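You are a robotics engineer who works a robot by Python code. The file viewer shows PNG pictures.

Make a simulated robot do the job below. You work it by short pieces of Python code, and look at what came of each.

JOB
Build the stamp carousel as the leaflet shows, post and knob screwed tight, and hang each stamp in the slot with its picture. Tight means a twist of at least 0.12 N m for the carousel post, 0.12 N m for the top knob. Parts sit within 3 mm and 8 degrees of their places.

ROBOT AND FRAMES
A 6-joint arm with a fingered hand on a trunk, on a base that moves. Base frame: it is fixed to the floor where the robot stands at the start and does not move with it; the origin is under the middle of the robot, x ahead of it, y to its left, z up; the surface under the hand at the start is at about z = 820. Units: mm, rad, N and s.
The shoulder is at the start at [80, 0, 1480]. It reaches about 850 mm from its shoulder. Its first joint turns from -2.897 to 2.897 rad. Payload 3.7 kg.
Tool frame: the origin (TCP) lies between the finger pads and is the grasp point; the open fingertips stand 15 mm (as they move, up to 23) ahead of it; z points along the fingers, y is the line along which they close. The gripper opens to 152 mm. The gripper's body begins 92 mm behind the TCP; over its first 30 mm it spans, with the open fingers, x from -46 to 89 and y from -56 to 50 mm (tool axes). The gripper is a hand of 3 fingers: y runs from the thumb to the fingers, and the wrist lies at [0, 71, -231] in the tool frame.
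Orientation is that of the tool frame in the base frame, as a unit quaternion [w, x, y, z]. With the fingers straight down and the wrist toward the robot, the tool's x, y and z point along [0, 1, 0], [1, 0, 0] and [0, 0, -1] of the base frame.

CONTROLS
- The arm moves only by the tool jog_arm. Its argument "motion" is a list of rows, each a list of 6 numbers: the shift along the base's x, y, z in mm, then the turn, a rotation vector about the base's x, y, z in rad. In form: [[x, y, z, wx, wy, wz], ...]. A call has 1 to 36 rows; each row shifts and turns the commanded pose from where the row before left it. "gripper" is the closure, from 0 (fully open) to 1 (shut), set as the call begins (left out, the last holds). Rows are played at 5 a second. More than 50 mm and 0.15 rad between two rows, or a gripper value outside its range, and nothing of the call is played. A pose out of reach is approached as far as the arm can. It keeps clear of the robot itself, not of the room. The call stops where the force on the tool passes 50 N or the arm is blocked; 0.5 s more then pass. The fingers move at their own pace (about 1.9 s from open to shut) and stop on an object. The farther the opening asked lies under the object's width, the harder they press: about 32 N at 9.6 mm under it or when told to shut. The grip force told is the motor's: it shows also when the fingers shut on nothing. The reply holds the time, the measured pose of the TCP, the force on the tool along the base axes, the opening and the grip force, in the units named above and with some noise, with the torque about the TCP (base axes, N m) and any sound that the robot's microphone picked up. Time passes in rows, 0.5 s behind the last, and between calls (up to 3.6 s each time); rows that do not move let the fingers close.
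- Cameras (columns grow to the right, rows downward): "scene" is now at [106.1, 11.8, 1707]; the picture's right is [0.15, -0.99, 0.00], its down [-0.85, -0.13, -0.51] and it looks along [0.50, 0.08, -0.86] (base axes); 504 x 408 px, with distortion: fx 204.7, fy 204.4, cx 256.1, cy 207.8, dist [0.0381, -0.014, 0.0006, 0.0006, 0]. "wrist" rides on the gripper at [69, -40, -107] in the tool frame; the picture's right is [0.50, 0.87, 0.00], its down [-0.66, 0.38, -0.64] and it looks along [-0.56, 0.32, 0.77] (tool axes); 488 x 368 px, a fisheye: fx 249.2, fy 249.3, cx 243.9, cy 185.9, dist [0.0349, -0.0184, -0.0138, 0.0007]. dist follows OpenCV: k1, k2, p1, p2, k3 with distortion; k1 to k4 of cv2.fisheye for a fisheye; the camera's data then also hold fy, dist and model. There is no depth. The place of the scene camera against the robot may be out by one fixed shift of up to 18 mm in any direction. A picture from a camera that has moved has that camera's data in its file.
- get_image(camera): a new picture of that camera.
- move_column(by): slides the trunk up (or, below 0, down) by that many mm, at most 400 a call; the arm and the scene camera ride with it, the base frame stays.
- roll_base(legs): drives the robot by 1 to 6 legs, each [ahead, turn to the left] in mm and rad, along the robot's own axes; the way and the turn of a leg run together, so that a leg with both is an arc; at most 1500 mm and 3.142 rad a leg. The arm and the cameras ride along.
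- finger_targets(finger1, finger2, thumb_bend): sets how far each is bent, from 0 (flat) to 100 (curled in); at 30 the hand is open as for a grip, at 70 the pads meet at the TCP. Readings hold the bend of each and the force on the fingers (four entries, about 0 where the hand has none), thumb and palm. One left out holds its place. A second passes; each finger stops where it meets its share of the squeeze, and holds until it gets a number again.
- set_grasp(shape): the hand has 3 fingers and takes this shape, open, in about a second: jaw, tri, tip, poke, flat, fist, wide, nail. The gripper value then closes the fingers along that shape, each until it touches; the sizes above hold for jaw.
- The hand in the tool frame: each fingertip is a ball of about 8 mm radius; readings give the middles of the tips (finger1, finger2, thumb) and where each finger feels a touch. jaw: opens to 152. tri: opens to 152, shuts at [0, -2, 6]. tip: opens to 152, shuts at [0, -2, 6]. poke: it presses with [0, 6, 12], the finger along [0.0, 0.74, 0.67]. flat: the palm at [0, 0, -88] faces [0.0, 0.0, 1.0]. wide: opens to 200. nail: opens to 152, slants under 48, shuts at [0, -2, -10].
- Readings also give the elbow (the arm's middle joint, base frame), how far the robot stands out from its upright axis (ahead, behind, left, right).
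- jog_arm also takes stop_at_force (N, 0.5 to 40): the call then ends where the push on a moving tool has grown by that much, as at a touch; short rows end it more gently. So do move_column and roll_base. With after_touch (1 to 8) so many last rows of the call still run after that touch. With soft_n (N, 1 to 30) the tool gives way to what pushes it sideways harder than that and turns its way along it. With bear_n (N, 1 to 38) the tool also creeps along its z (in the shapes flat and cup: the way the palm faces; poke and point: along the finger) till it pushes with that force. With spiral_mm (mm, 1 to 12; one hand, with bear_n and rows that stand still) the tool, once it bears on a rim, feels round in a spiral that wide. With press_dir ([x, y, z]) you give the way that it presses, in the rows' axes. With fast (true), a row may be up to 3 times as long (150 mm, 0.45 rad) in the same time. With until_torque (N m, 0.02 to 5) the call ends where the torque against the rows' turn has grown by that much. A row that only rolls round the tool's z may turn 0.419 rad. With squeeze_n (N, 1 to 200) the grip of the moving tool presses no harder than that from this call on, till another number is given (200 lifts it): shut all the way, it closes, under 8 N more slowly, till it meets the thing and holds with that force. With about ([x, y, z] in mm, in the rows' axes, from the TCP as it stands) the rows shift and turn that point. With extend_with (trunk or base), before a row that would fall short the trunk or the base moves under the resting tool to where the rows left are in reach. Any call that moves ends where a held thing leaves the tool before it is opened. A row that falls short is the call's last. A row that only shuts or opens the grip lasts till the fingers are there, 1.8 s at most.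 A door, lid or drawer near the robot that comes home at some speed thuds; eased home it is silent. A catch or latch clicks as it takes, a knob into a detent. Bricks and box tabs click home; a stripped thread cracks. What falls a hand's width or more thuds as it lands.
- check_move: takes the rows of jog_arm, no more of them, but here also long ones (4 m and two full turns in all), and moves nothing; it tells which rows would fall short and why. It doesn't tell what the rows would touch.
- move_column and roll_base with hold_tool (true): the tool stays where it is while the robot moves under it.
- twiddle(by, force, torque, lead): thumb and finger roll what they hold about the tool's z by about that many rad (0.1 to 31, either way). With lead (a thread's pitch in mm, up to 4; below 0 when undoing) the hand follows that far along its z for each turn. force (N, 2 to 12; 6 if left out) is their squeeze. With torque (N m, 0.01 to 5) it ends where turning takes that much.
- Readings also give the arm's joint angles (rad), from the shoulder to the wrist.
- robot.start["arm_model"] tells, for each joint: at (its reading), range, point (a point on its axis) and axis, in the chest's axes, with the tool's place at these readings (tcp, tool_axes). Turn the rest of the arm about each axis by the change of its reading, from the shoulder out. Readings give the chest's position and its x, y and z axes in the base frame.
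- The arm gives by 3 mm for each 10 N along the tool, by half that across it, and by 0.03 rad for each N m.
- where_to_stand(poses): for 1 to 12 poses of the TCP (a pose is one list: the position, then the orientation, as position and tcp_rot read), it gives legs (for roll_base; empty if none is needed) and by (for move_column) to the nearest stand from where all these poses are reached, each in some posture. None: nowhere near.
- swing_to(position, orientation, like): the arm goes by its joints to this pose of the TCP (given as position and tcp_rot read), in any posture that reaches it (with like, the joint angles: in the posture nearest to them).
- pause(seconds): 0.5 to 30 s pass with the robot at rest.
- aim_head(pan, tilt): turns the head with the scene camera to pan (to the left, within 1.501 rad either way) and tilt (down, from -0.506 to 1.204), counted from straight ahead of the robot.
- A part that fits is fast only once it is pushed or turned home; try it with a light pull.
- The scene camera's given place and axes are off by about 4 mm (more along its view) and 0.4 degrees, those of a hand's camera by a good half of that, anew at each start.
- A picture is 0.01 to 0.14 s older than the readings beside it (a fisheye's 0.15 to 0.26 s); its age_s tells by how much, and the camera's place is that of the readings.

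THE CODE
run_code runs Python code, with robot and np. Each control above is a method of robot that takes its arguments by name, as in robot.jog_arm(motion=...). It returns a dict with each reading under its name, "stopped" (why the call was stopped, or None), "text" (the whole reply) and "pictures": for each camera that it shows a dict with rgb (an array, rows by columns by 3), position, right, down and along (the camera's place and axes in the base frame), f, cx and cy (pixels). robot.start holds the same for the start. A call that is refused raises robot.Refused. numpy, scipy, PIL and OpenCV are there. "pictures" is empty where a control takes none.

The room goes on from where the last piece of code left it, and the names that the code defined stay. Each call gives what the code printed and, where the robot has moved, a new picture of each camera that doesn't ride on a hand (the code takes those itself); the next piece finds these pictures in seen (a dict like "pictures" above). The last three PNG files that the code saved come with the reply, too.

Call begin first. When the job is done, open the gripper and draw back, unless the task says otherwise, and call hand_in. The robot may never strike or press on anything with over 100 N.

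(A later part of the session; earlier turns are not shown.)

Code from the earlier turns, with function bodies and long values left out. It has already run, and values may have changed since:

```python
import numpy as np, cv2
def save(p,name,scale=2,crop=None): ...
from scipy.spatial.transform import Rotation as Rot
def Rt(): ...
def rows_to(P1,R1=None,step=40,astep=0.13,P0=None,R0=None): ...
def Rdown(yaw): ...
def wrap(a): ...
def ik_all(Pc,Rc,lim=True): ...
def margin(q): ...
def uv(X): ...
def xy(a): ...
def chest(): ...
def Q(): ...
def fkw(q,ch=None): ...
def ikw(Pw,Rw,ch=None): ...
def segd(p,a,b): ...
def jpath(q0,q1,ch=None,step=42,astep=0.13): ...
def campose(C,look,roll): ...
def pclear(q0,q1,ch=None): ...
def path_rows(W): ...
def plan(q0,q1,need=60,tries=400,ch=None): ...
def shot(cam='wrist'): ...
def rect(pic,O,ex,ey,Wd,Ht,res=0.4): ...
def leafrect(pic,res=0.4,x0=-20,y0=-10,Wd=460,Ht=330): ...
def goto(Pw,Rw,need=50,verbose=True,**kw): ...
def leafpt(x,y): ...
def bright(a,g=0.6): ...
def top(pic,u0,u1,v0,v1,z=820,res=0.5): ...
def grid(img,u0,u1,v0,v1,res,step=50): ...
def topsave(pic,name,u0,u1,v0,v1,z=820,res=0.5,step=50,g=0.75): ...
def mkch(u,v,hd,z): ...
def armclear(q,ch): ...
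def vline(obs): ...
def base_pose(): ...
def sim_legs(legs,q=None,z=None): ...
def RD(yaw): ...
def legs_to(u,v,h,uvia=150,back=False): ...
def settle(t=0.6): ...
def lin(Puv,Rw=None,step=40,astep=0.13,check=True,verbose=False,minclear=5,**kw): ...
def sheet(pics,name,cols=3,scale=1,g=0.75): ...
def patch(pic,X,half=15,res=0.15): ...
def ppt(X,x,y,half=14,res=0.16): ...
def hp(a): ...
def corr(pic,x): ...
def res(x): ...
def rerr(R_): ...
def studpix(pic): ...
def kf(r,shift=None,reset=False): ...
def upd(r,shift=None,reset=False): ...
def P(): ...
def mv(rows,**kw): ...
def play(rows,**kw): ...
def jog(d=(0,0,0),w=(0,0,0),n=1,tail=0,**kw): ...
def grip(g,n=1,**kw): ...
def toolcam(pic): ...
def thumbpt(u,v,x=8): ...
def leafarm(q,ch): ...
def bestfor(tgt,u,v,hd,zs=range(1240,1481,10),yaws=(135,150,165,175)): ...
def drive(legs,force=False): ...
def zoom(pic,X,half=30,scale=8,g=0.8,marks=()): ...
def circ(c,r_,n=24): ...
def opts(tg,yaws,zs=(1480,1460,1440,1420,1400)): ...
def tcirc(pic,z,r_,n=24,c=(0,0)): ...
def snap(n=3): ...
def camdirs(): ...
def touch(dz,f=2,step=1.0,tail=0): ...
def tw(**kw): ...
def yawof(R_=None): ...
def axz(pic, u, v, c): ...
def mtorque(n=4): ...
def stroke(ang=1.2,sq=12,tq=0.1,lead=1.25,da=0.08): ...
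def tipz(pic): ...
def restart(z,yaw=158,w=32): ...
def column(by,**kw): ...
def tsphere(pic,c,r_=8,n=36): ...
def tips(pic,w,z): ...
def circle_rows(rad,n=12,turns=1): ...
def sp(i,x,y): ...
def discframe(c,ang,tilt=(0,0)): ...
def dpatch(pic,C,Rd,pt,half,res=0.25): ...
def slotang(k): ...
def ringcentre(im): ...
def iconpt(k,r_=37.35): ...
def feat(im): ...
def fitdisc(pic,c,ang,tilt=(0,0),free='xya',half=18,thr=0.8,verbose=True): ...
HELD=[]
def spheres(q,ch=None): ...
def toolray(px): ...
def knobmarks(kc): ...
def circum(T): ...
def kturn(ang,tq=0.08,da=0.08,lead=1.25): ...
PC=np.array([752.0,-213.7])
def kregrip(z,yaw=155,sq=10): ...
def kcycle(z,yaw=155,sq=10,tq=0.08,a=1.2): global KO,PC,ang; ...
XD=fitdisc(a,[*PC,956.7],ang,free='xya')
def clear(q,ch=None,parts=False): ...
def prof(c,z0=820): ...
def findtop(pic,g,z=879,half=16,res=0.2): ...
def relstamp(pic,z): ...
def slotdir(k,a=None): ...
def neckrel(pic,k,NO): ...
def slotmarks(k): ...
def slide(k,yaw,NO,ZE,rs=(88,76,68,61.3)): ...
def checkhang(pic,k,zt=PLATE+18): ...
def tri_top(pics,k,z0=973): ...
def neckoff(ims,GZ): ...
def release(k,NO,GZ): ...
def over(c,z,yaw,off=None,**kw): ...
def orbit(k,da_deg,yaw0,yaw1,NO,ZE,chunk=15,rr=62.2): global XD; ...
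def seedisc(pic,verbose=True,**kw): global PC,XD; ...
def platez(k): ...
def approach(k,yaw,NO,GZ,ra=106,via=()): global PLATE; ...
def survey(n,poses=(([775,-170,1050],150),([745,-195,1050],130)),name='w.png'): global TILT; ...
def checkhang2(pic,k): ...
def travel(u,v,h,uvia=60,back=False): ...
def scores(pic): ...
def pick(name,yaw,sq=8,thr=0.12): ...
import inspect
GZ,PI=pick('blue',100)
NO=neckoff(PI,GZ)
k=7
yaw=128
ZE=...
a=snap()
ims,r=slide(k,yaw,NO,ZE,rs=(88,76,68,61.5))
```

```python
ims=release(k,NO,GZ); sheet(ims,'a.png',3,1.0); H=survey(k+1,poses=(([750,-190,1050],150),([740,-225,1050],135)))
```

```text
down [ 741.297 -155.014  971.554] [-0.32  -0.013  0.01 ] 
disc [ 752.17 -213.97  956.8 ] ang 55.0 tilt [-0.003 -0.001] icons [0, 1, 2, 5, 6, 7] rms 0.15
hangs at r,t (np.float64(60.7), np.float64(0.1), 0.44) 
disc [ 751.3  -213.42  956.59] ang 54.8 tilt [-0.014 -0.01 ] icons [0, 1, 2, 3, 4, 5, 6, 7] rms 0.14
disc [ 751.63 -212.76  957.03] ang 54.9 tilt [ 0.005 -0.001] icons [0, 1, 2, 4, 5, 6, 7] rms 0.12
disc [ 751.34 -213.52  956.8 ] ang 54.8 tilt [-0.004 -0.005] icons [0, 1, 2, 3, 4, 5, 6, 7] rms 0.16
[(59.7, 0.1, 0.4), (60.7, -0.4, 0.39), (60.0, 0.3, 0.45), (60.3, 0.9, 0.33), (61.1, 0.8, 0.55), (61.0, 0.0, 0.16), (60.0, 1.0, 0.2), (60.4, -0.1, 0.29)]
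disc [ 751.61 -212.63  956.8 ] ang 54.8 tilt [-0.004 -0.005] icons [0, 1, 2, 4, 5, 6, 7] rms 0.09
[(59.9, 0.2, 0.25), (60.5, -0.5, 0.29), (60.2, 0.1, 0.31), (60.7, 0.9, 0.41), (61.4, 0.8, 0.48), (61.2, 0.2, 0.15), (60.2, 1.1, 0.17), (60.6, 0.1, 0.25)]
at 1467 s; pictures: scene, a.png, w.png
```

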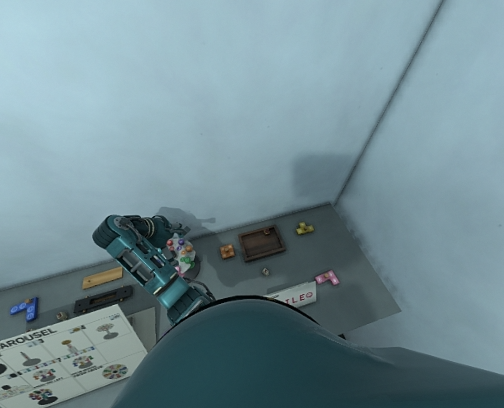

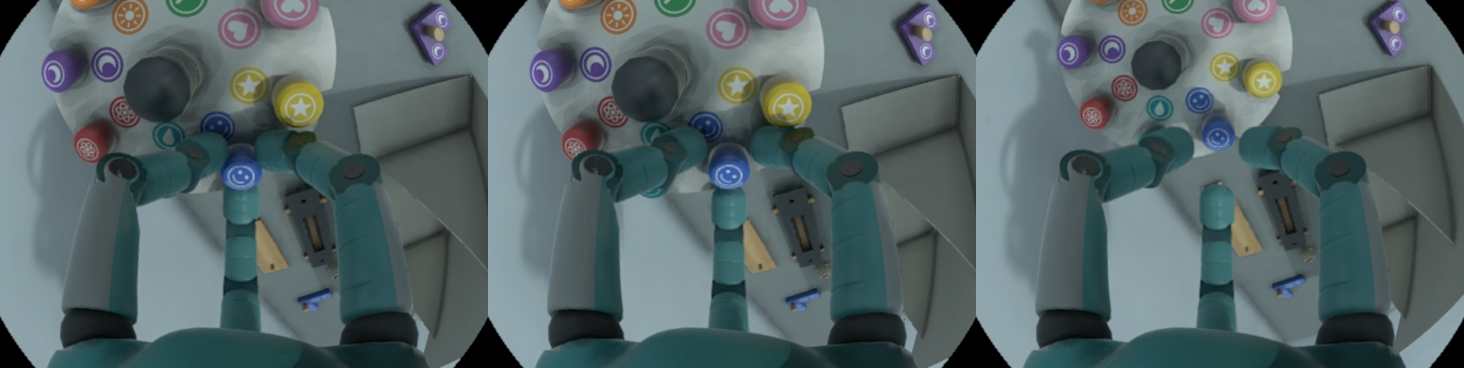

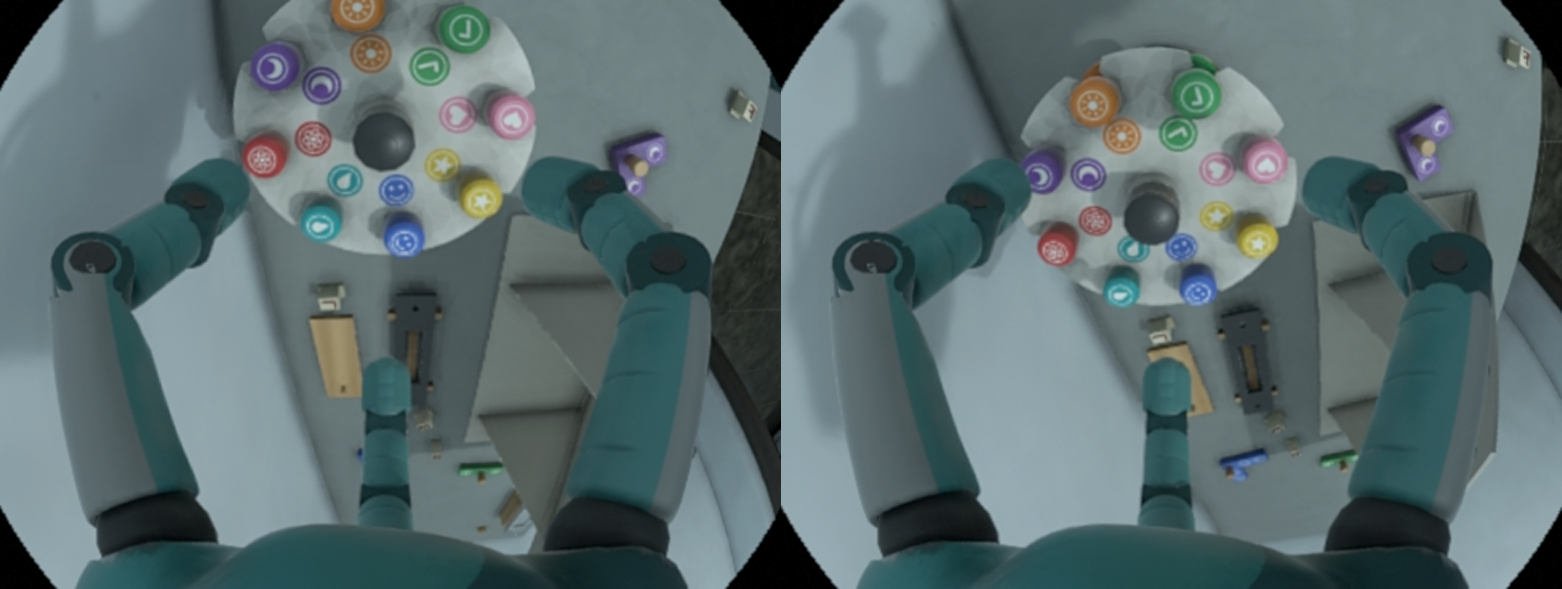

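```python
lin([700,-400,1050],RD(130),minclear=8);grip(0.0)
lin([690,-420,960],RD(135),minclear=15);settle();a=snap()
lin([680,-430,905],RD(135),minclear=15);settle();b=snap()
sheet([a,b],'w.png',2,1.6)
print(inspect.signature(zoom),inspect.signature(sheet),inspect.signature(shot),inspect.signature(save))
```

```text
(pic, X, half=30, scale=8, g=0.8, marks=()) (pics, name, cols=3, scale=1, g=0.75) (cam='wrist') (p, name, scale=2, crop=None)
at 1473 s; pictures: scene, w.png
```

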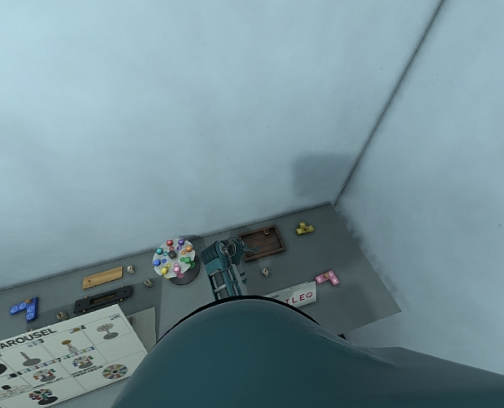

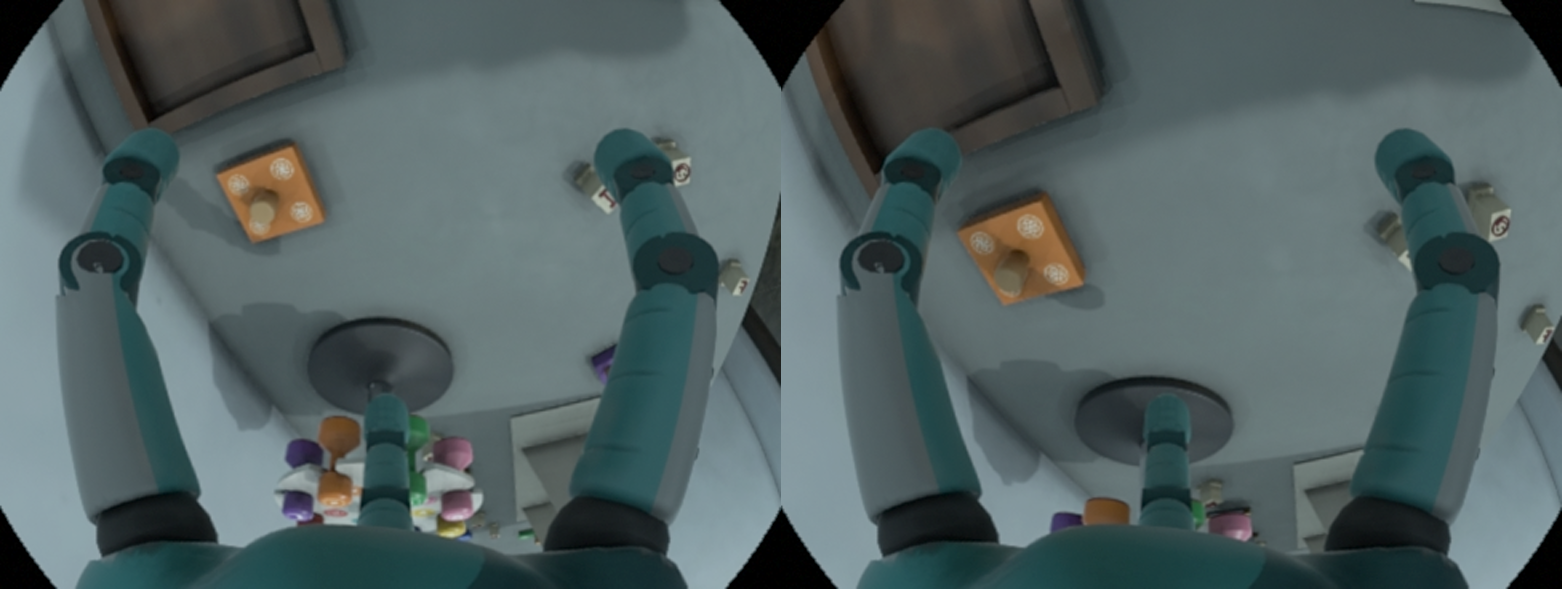

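```python
lin([690,-420,980],RD(135),minclear=15)
ax=xy([1,0,0])-xy([0,0,0])
ims=[]
for tl,yw,tg in ((0.5,135,[690,-390,965]),(0.8,140,[700,-370,950])):
    Rw=Rot.from_rotvec(ax*tl).as_matrix()@RD(yw)
    try:
        lin(tg,Rw,minclear=20);settle();ims.append(snap())
    except RuntimeError as e: print(e)
if ims: sheet(ims,'w.png',2,1.6)
```

```text
at 1478 s; pictures: scene, w.png
```

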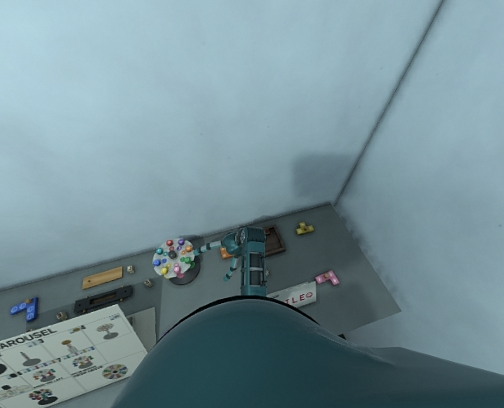

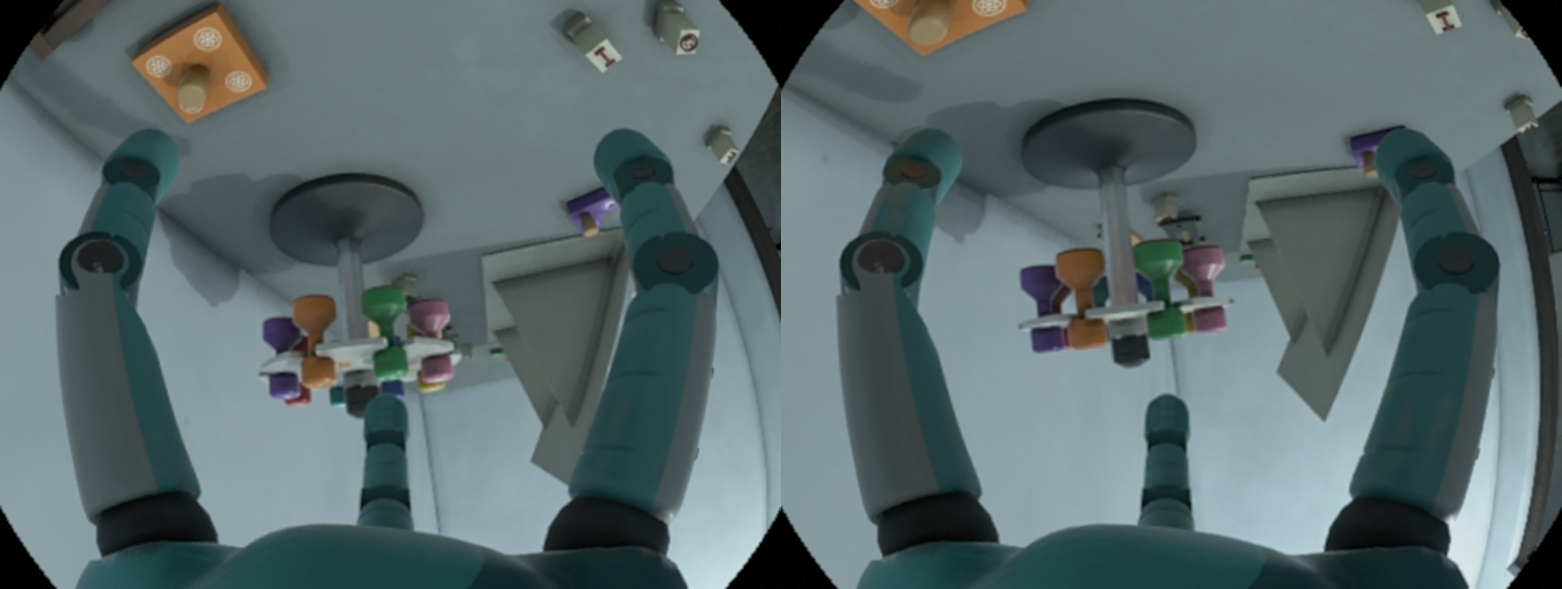

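```python
from PIL import Image
im=ims[-1]['rgb'] if 'rgb' in ims[-1] else None
cr=np.asarray(im)[50:245,130:300][::-1,::-1]
Image.fromarray((255*(cr/255.)**0.7).astype('uint8')).resize((170*6,195*6),Image.BICUBIC).save('a.png')
lin([680,-440,1000],Rot.from_rotvec(ax*0.4).as_matrix()@RD(135),minclear=20)
lin([660,-470,1050],RD(125),minclear=20)
for tg,yw in (([600,-560,1100],120),([560,-620,1120],120)):
    try: lin(tg,RD(yw),minclear=25)
    except RuntimeError as e: print(e);break
settle();print(uv(P()),Q())
s=shot('scene');save(s,'s.png',3,crop=None)
s0=robot.start['pictures']['scene'];Image.fromarray(s0['rgb']).resize((504*3,408*3),Image.BICUBIC).save('s0.png')
```

```text
[ 559.816 -619.816 1119.54 ] [ 0.648  0.129  0.     2.485 -0.271 -1.943 -2.932]
at 1483 s; pictures: scene, a.png, s.png, s0.png
```

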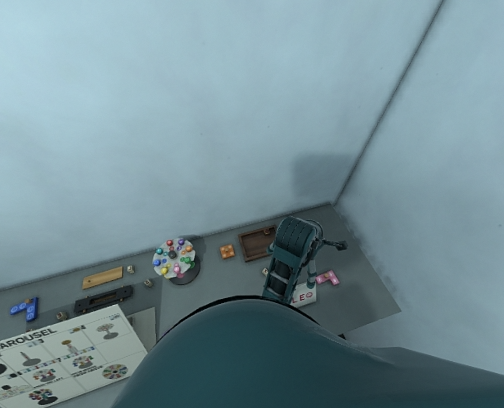

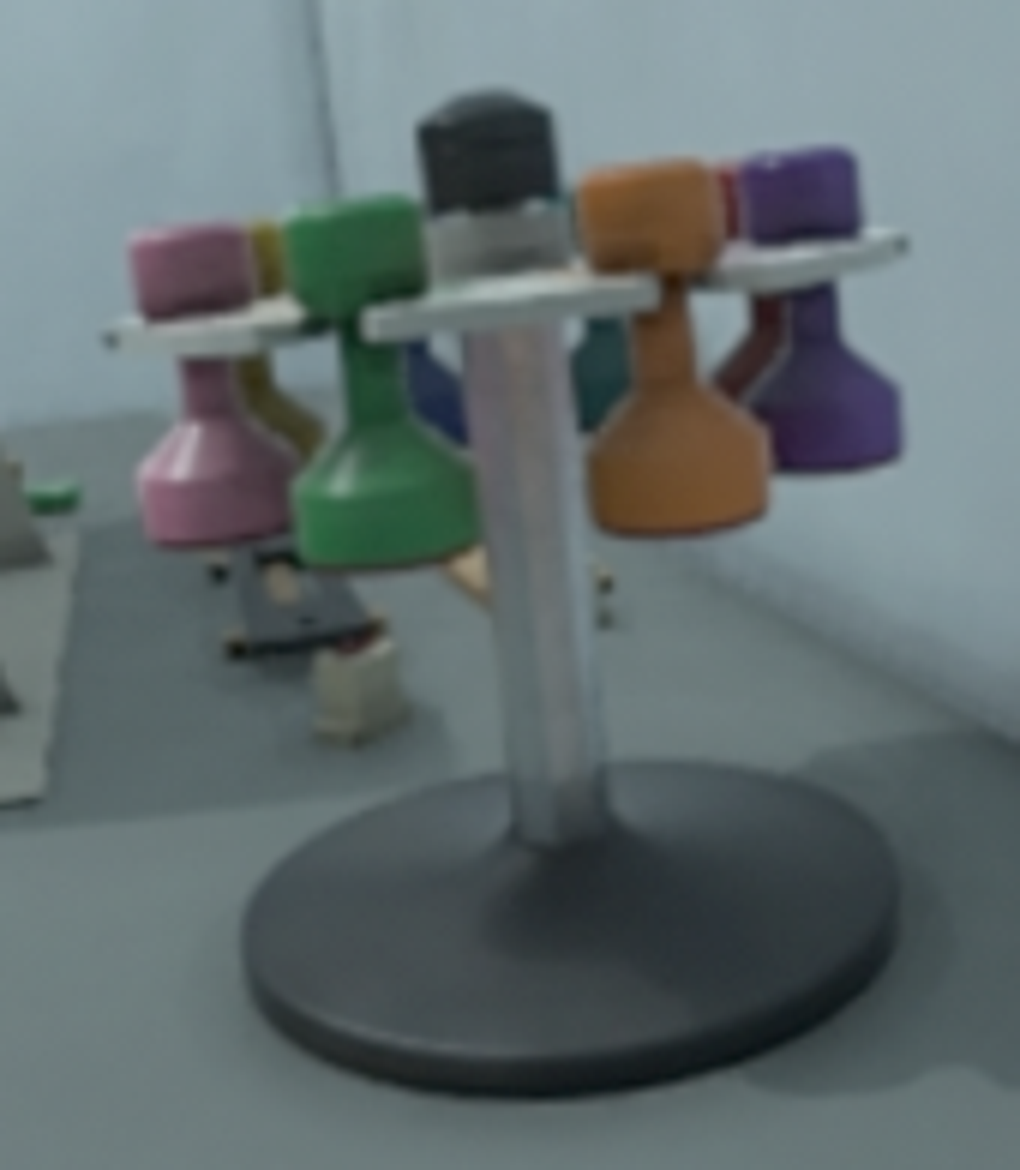

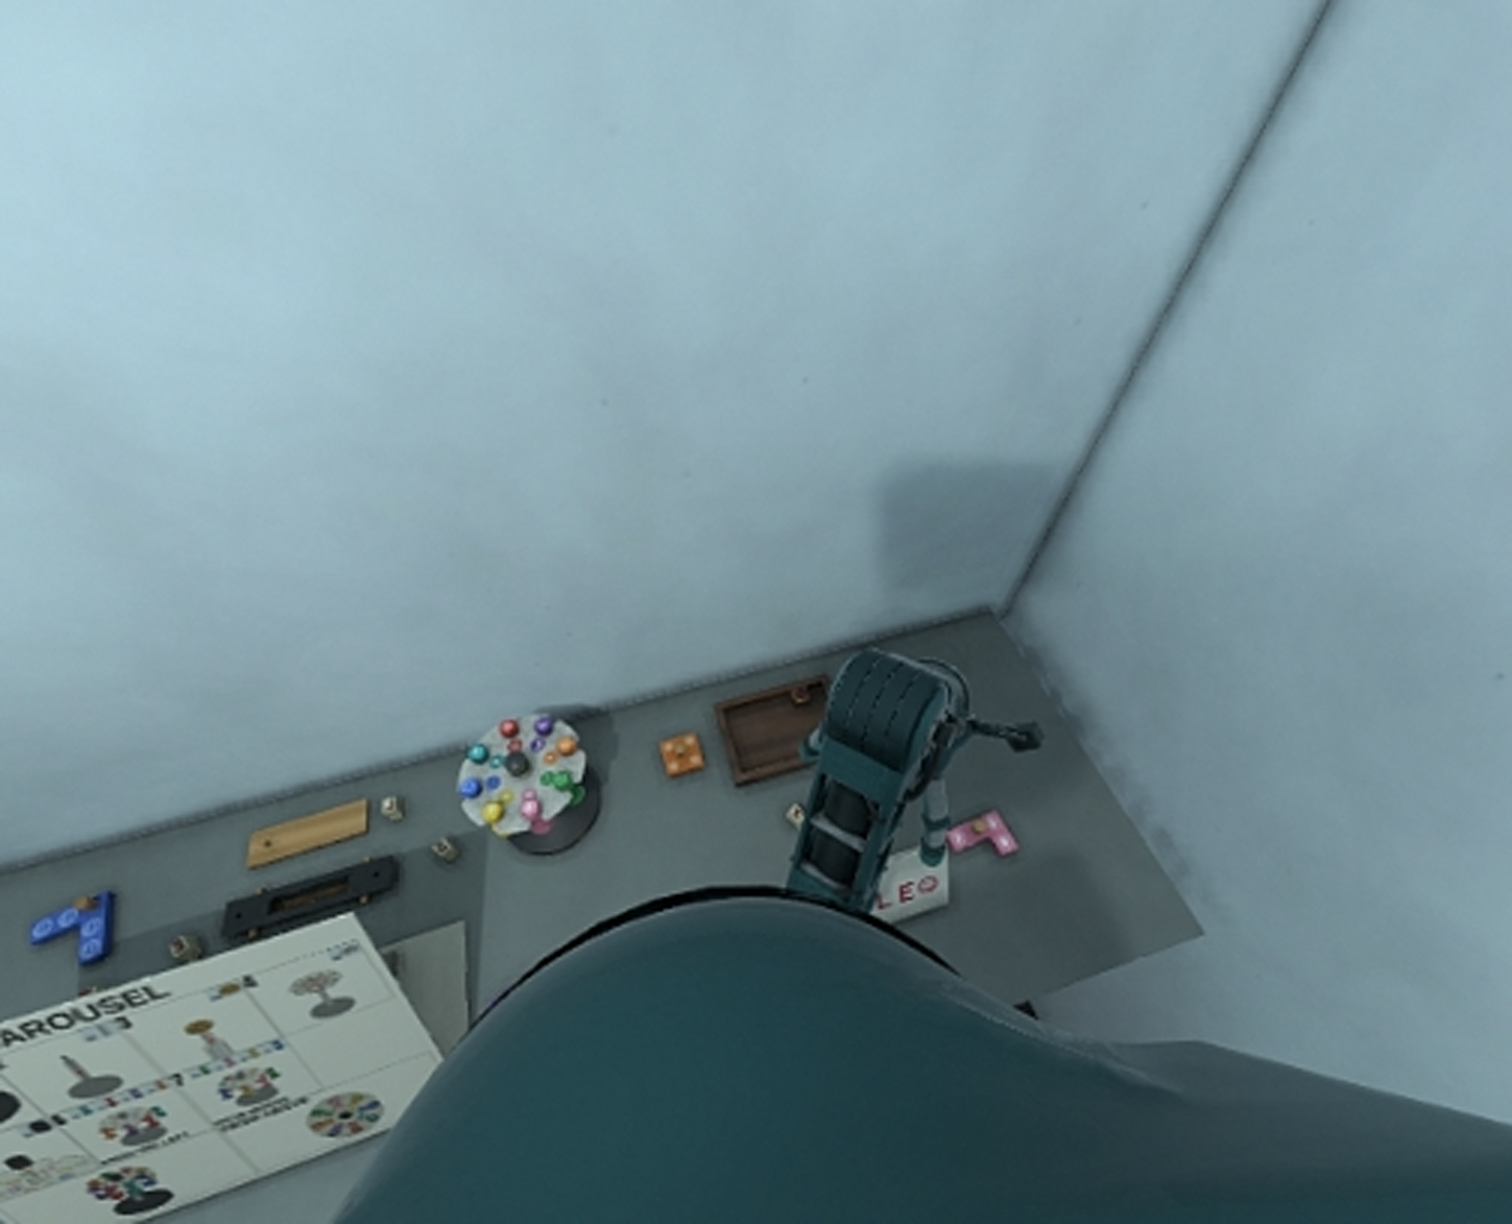

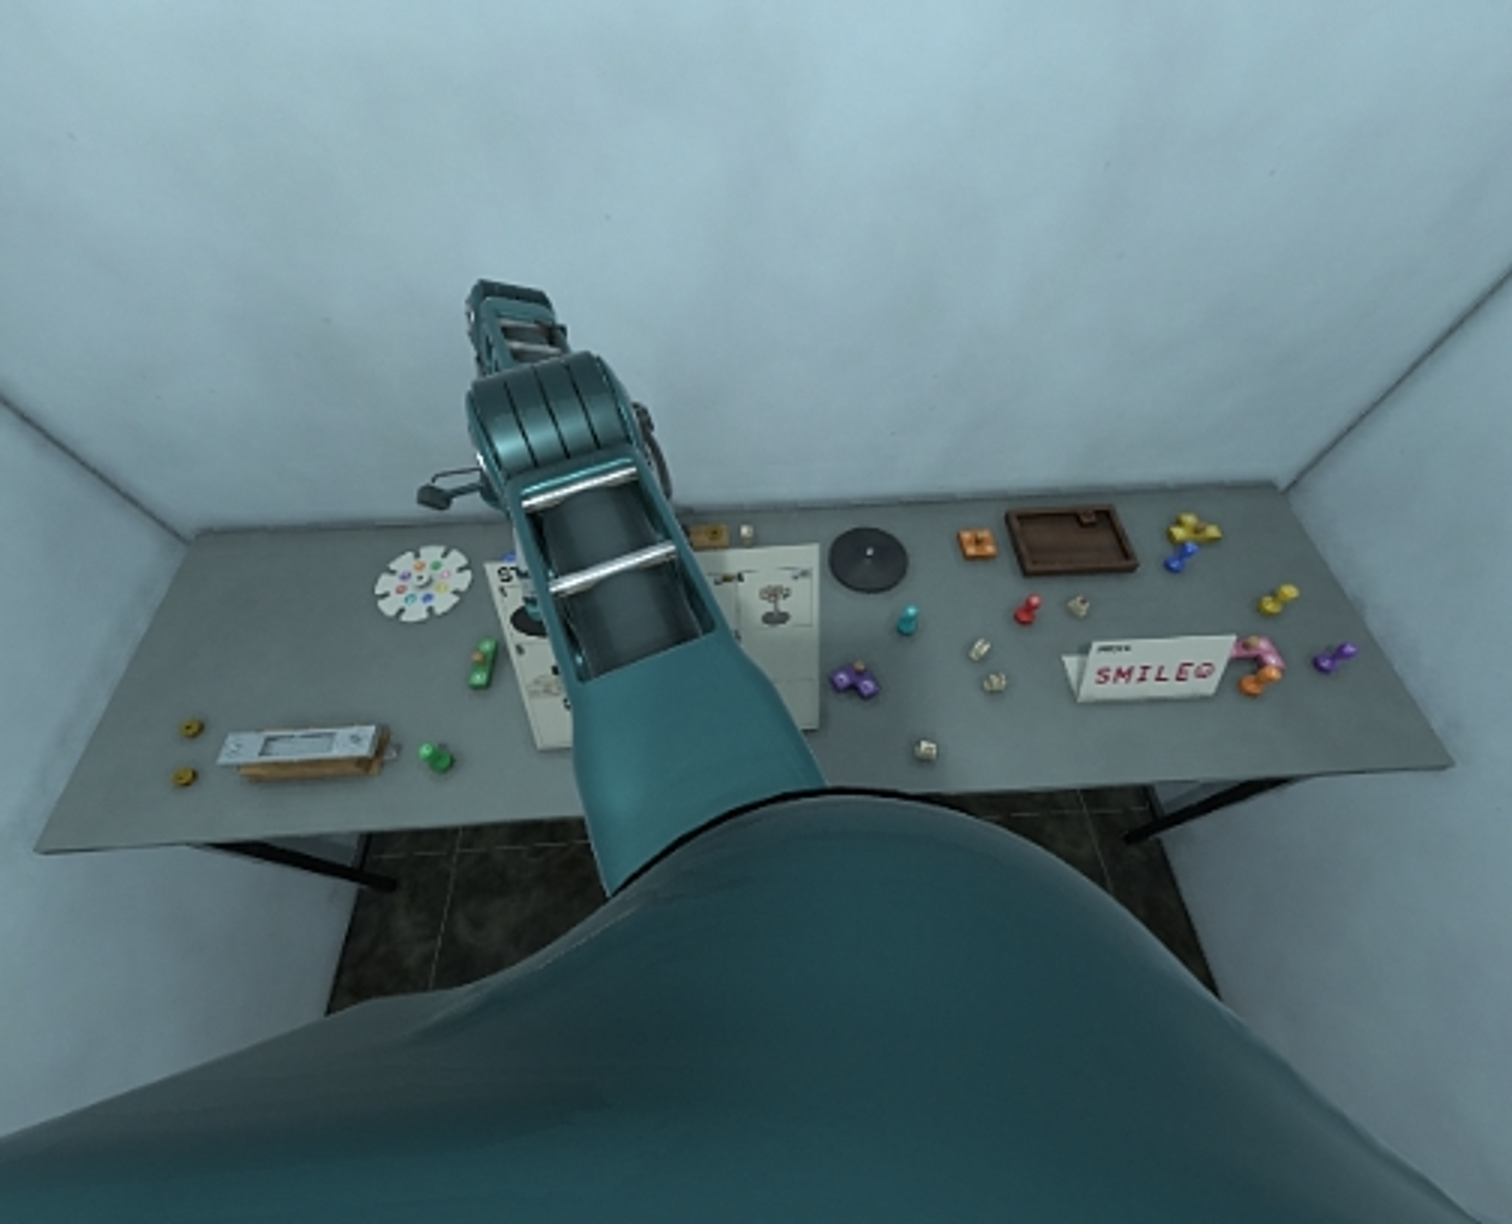

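```python
import cv2
def ortho(p,z=830):
    U,V=np.meshgrid(np.arange(930,300,-1.5),np.arange(1150,-1050,-1.5),indexing='ij')
    o=xy([0,0,0]);eu=xy([1,0,0])-o;ev=xy([0,1,0])-o
    X=o+U[...,None]*eu+V[...,None]*ev+np.array([0,0,z])-np.array(p['position'])
    C=np.stack([X@np.array(p[k_]) for k_ in ('right','down','along')],-1)
    ok=C[...,2]>50;x=C[...,0]/np.maximum(C[...,2],50);y=C[...,1]/np.maximum(C[...,2],50);r2=x*x+y*y
    d=1+0.0381*r2-0.014*r2*r2;ok&=r2<3
    mx=np.where(ok,204.7*x*d+256.1,-9).astype('f4');my=np.where(ok,204.4*y*d+207.8,-9).astype('f4')
    return cv2.remap(np.asarray(p['rgb']),mx,my,cv2.INTER_CUBIC)
robot.aim_head(pan=1.1,tilt=0.95);pl=robot.get_image(camera='scene')['pictures']['scene']
robot.aim_head(pan=0.0,tilt=1.15);pr=robot.get_image(camera='scene')['pictures']['scene']
A=np.vstack([ortho(s0),ortho(pl),ortho(pr)])
Image.fromarray((255*(A/255.)**0.75).astype('uint8')).save('o.png')
r=robot.pause(seconds=1);print(r['grip_width'],r['mean force'])
```

```text
150.7 [-0.03, 0.0, -0.14]
at 1488 s; pictures: scene, o.png
```

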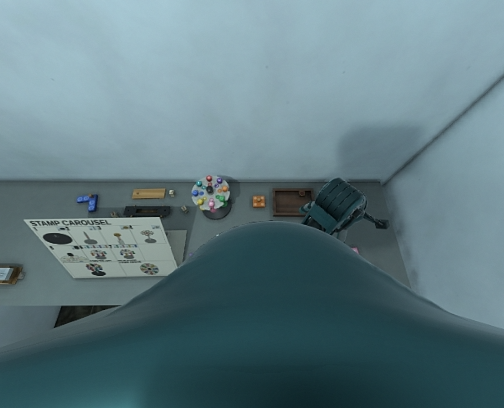

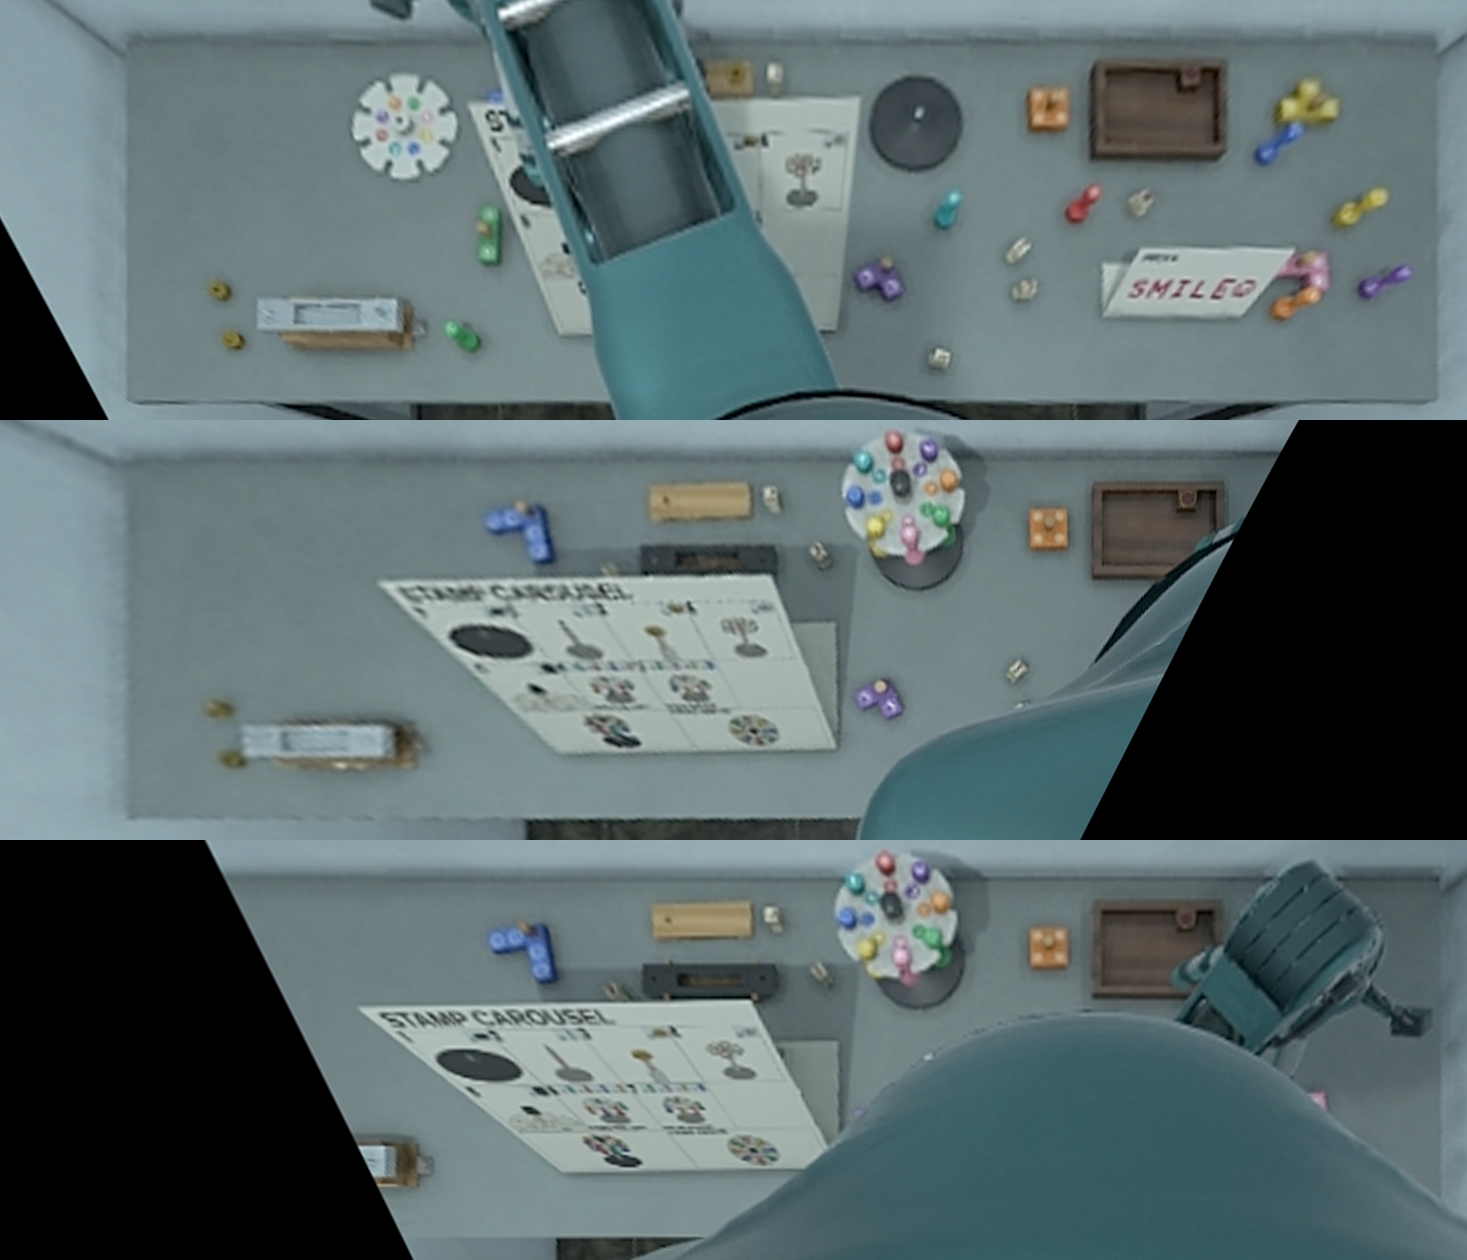

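Request:
hand_in()

```text
Handed in.
```

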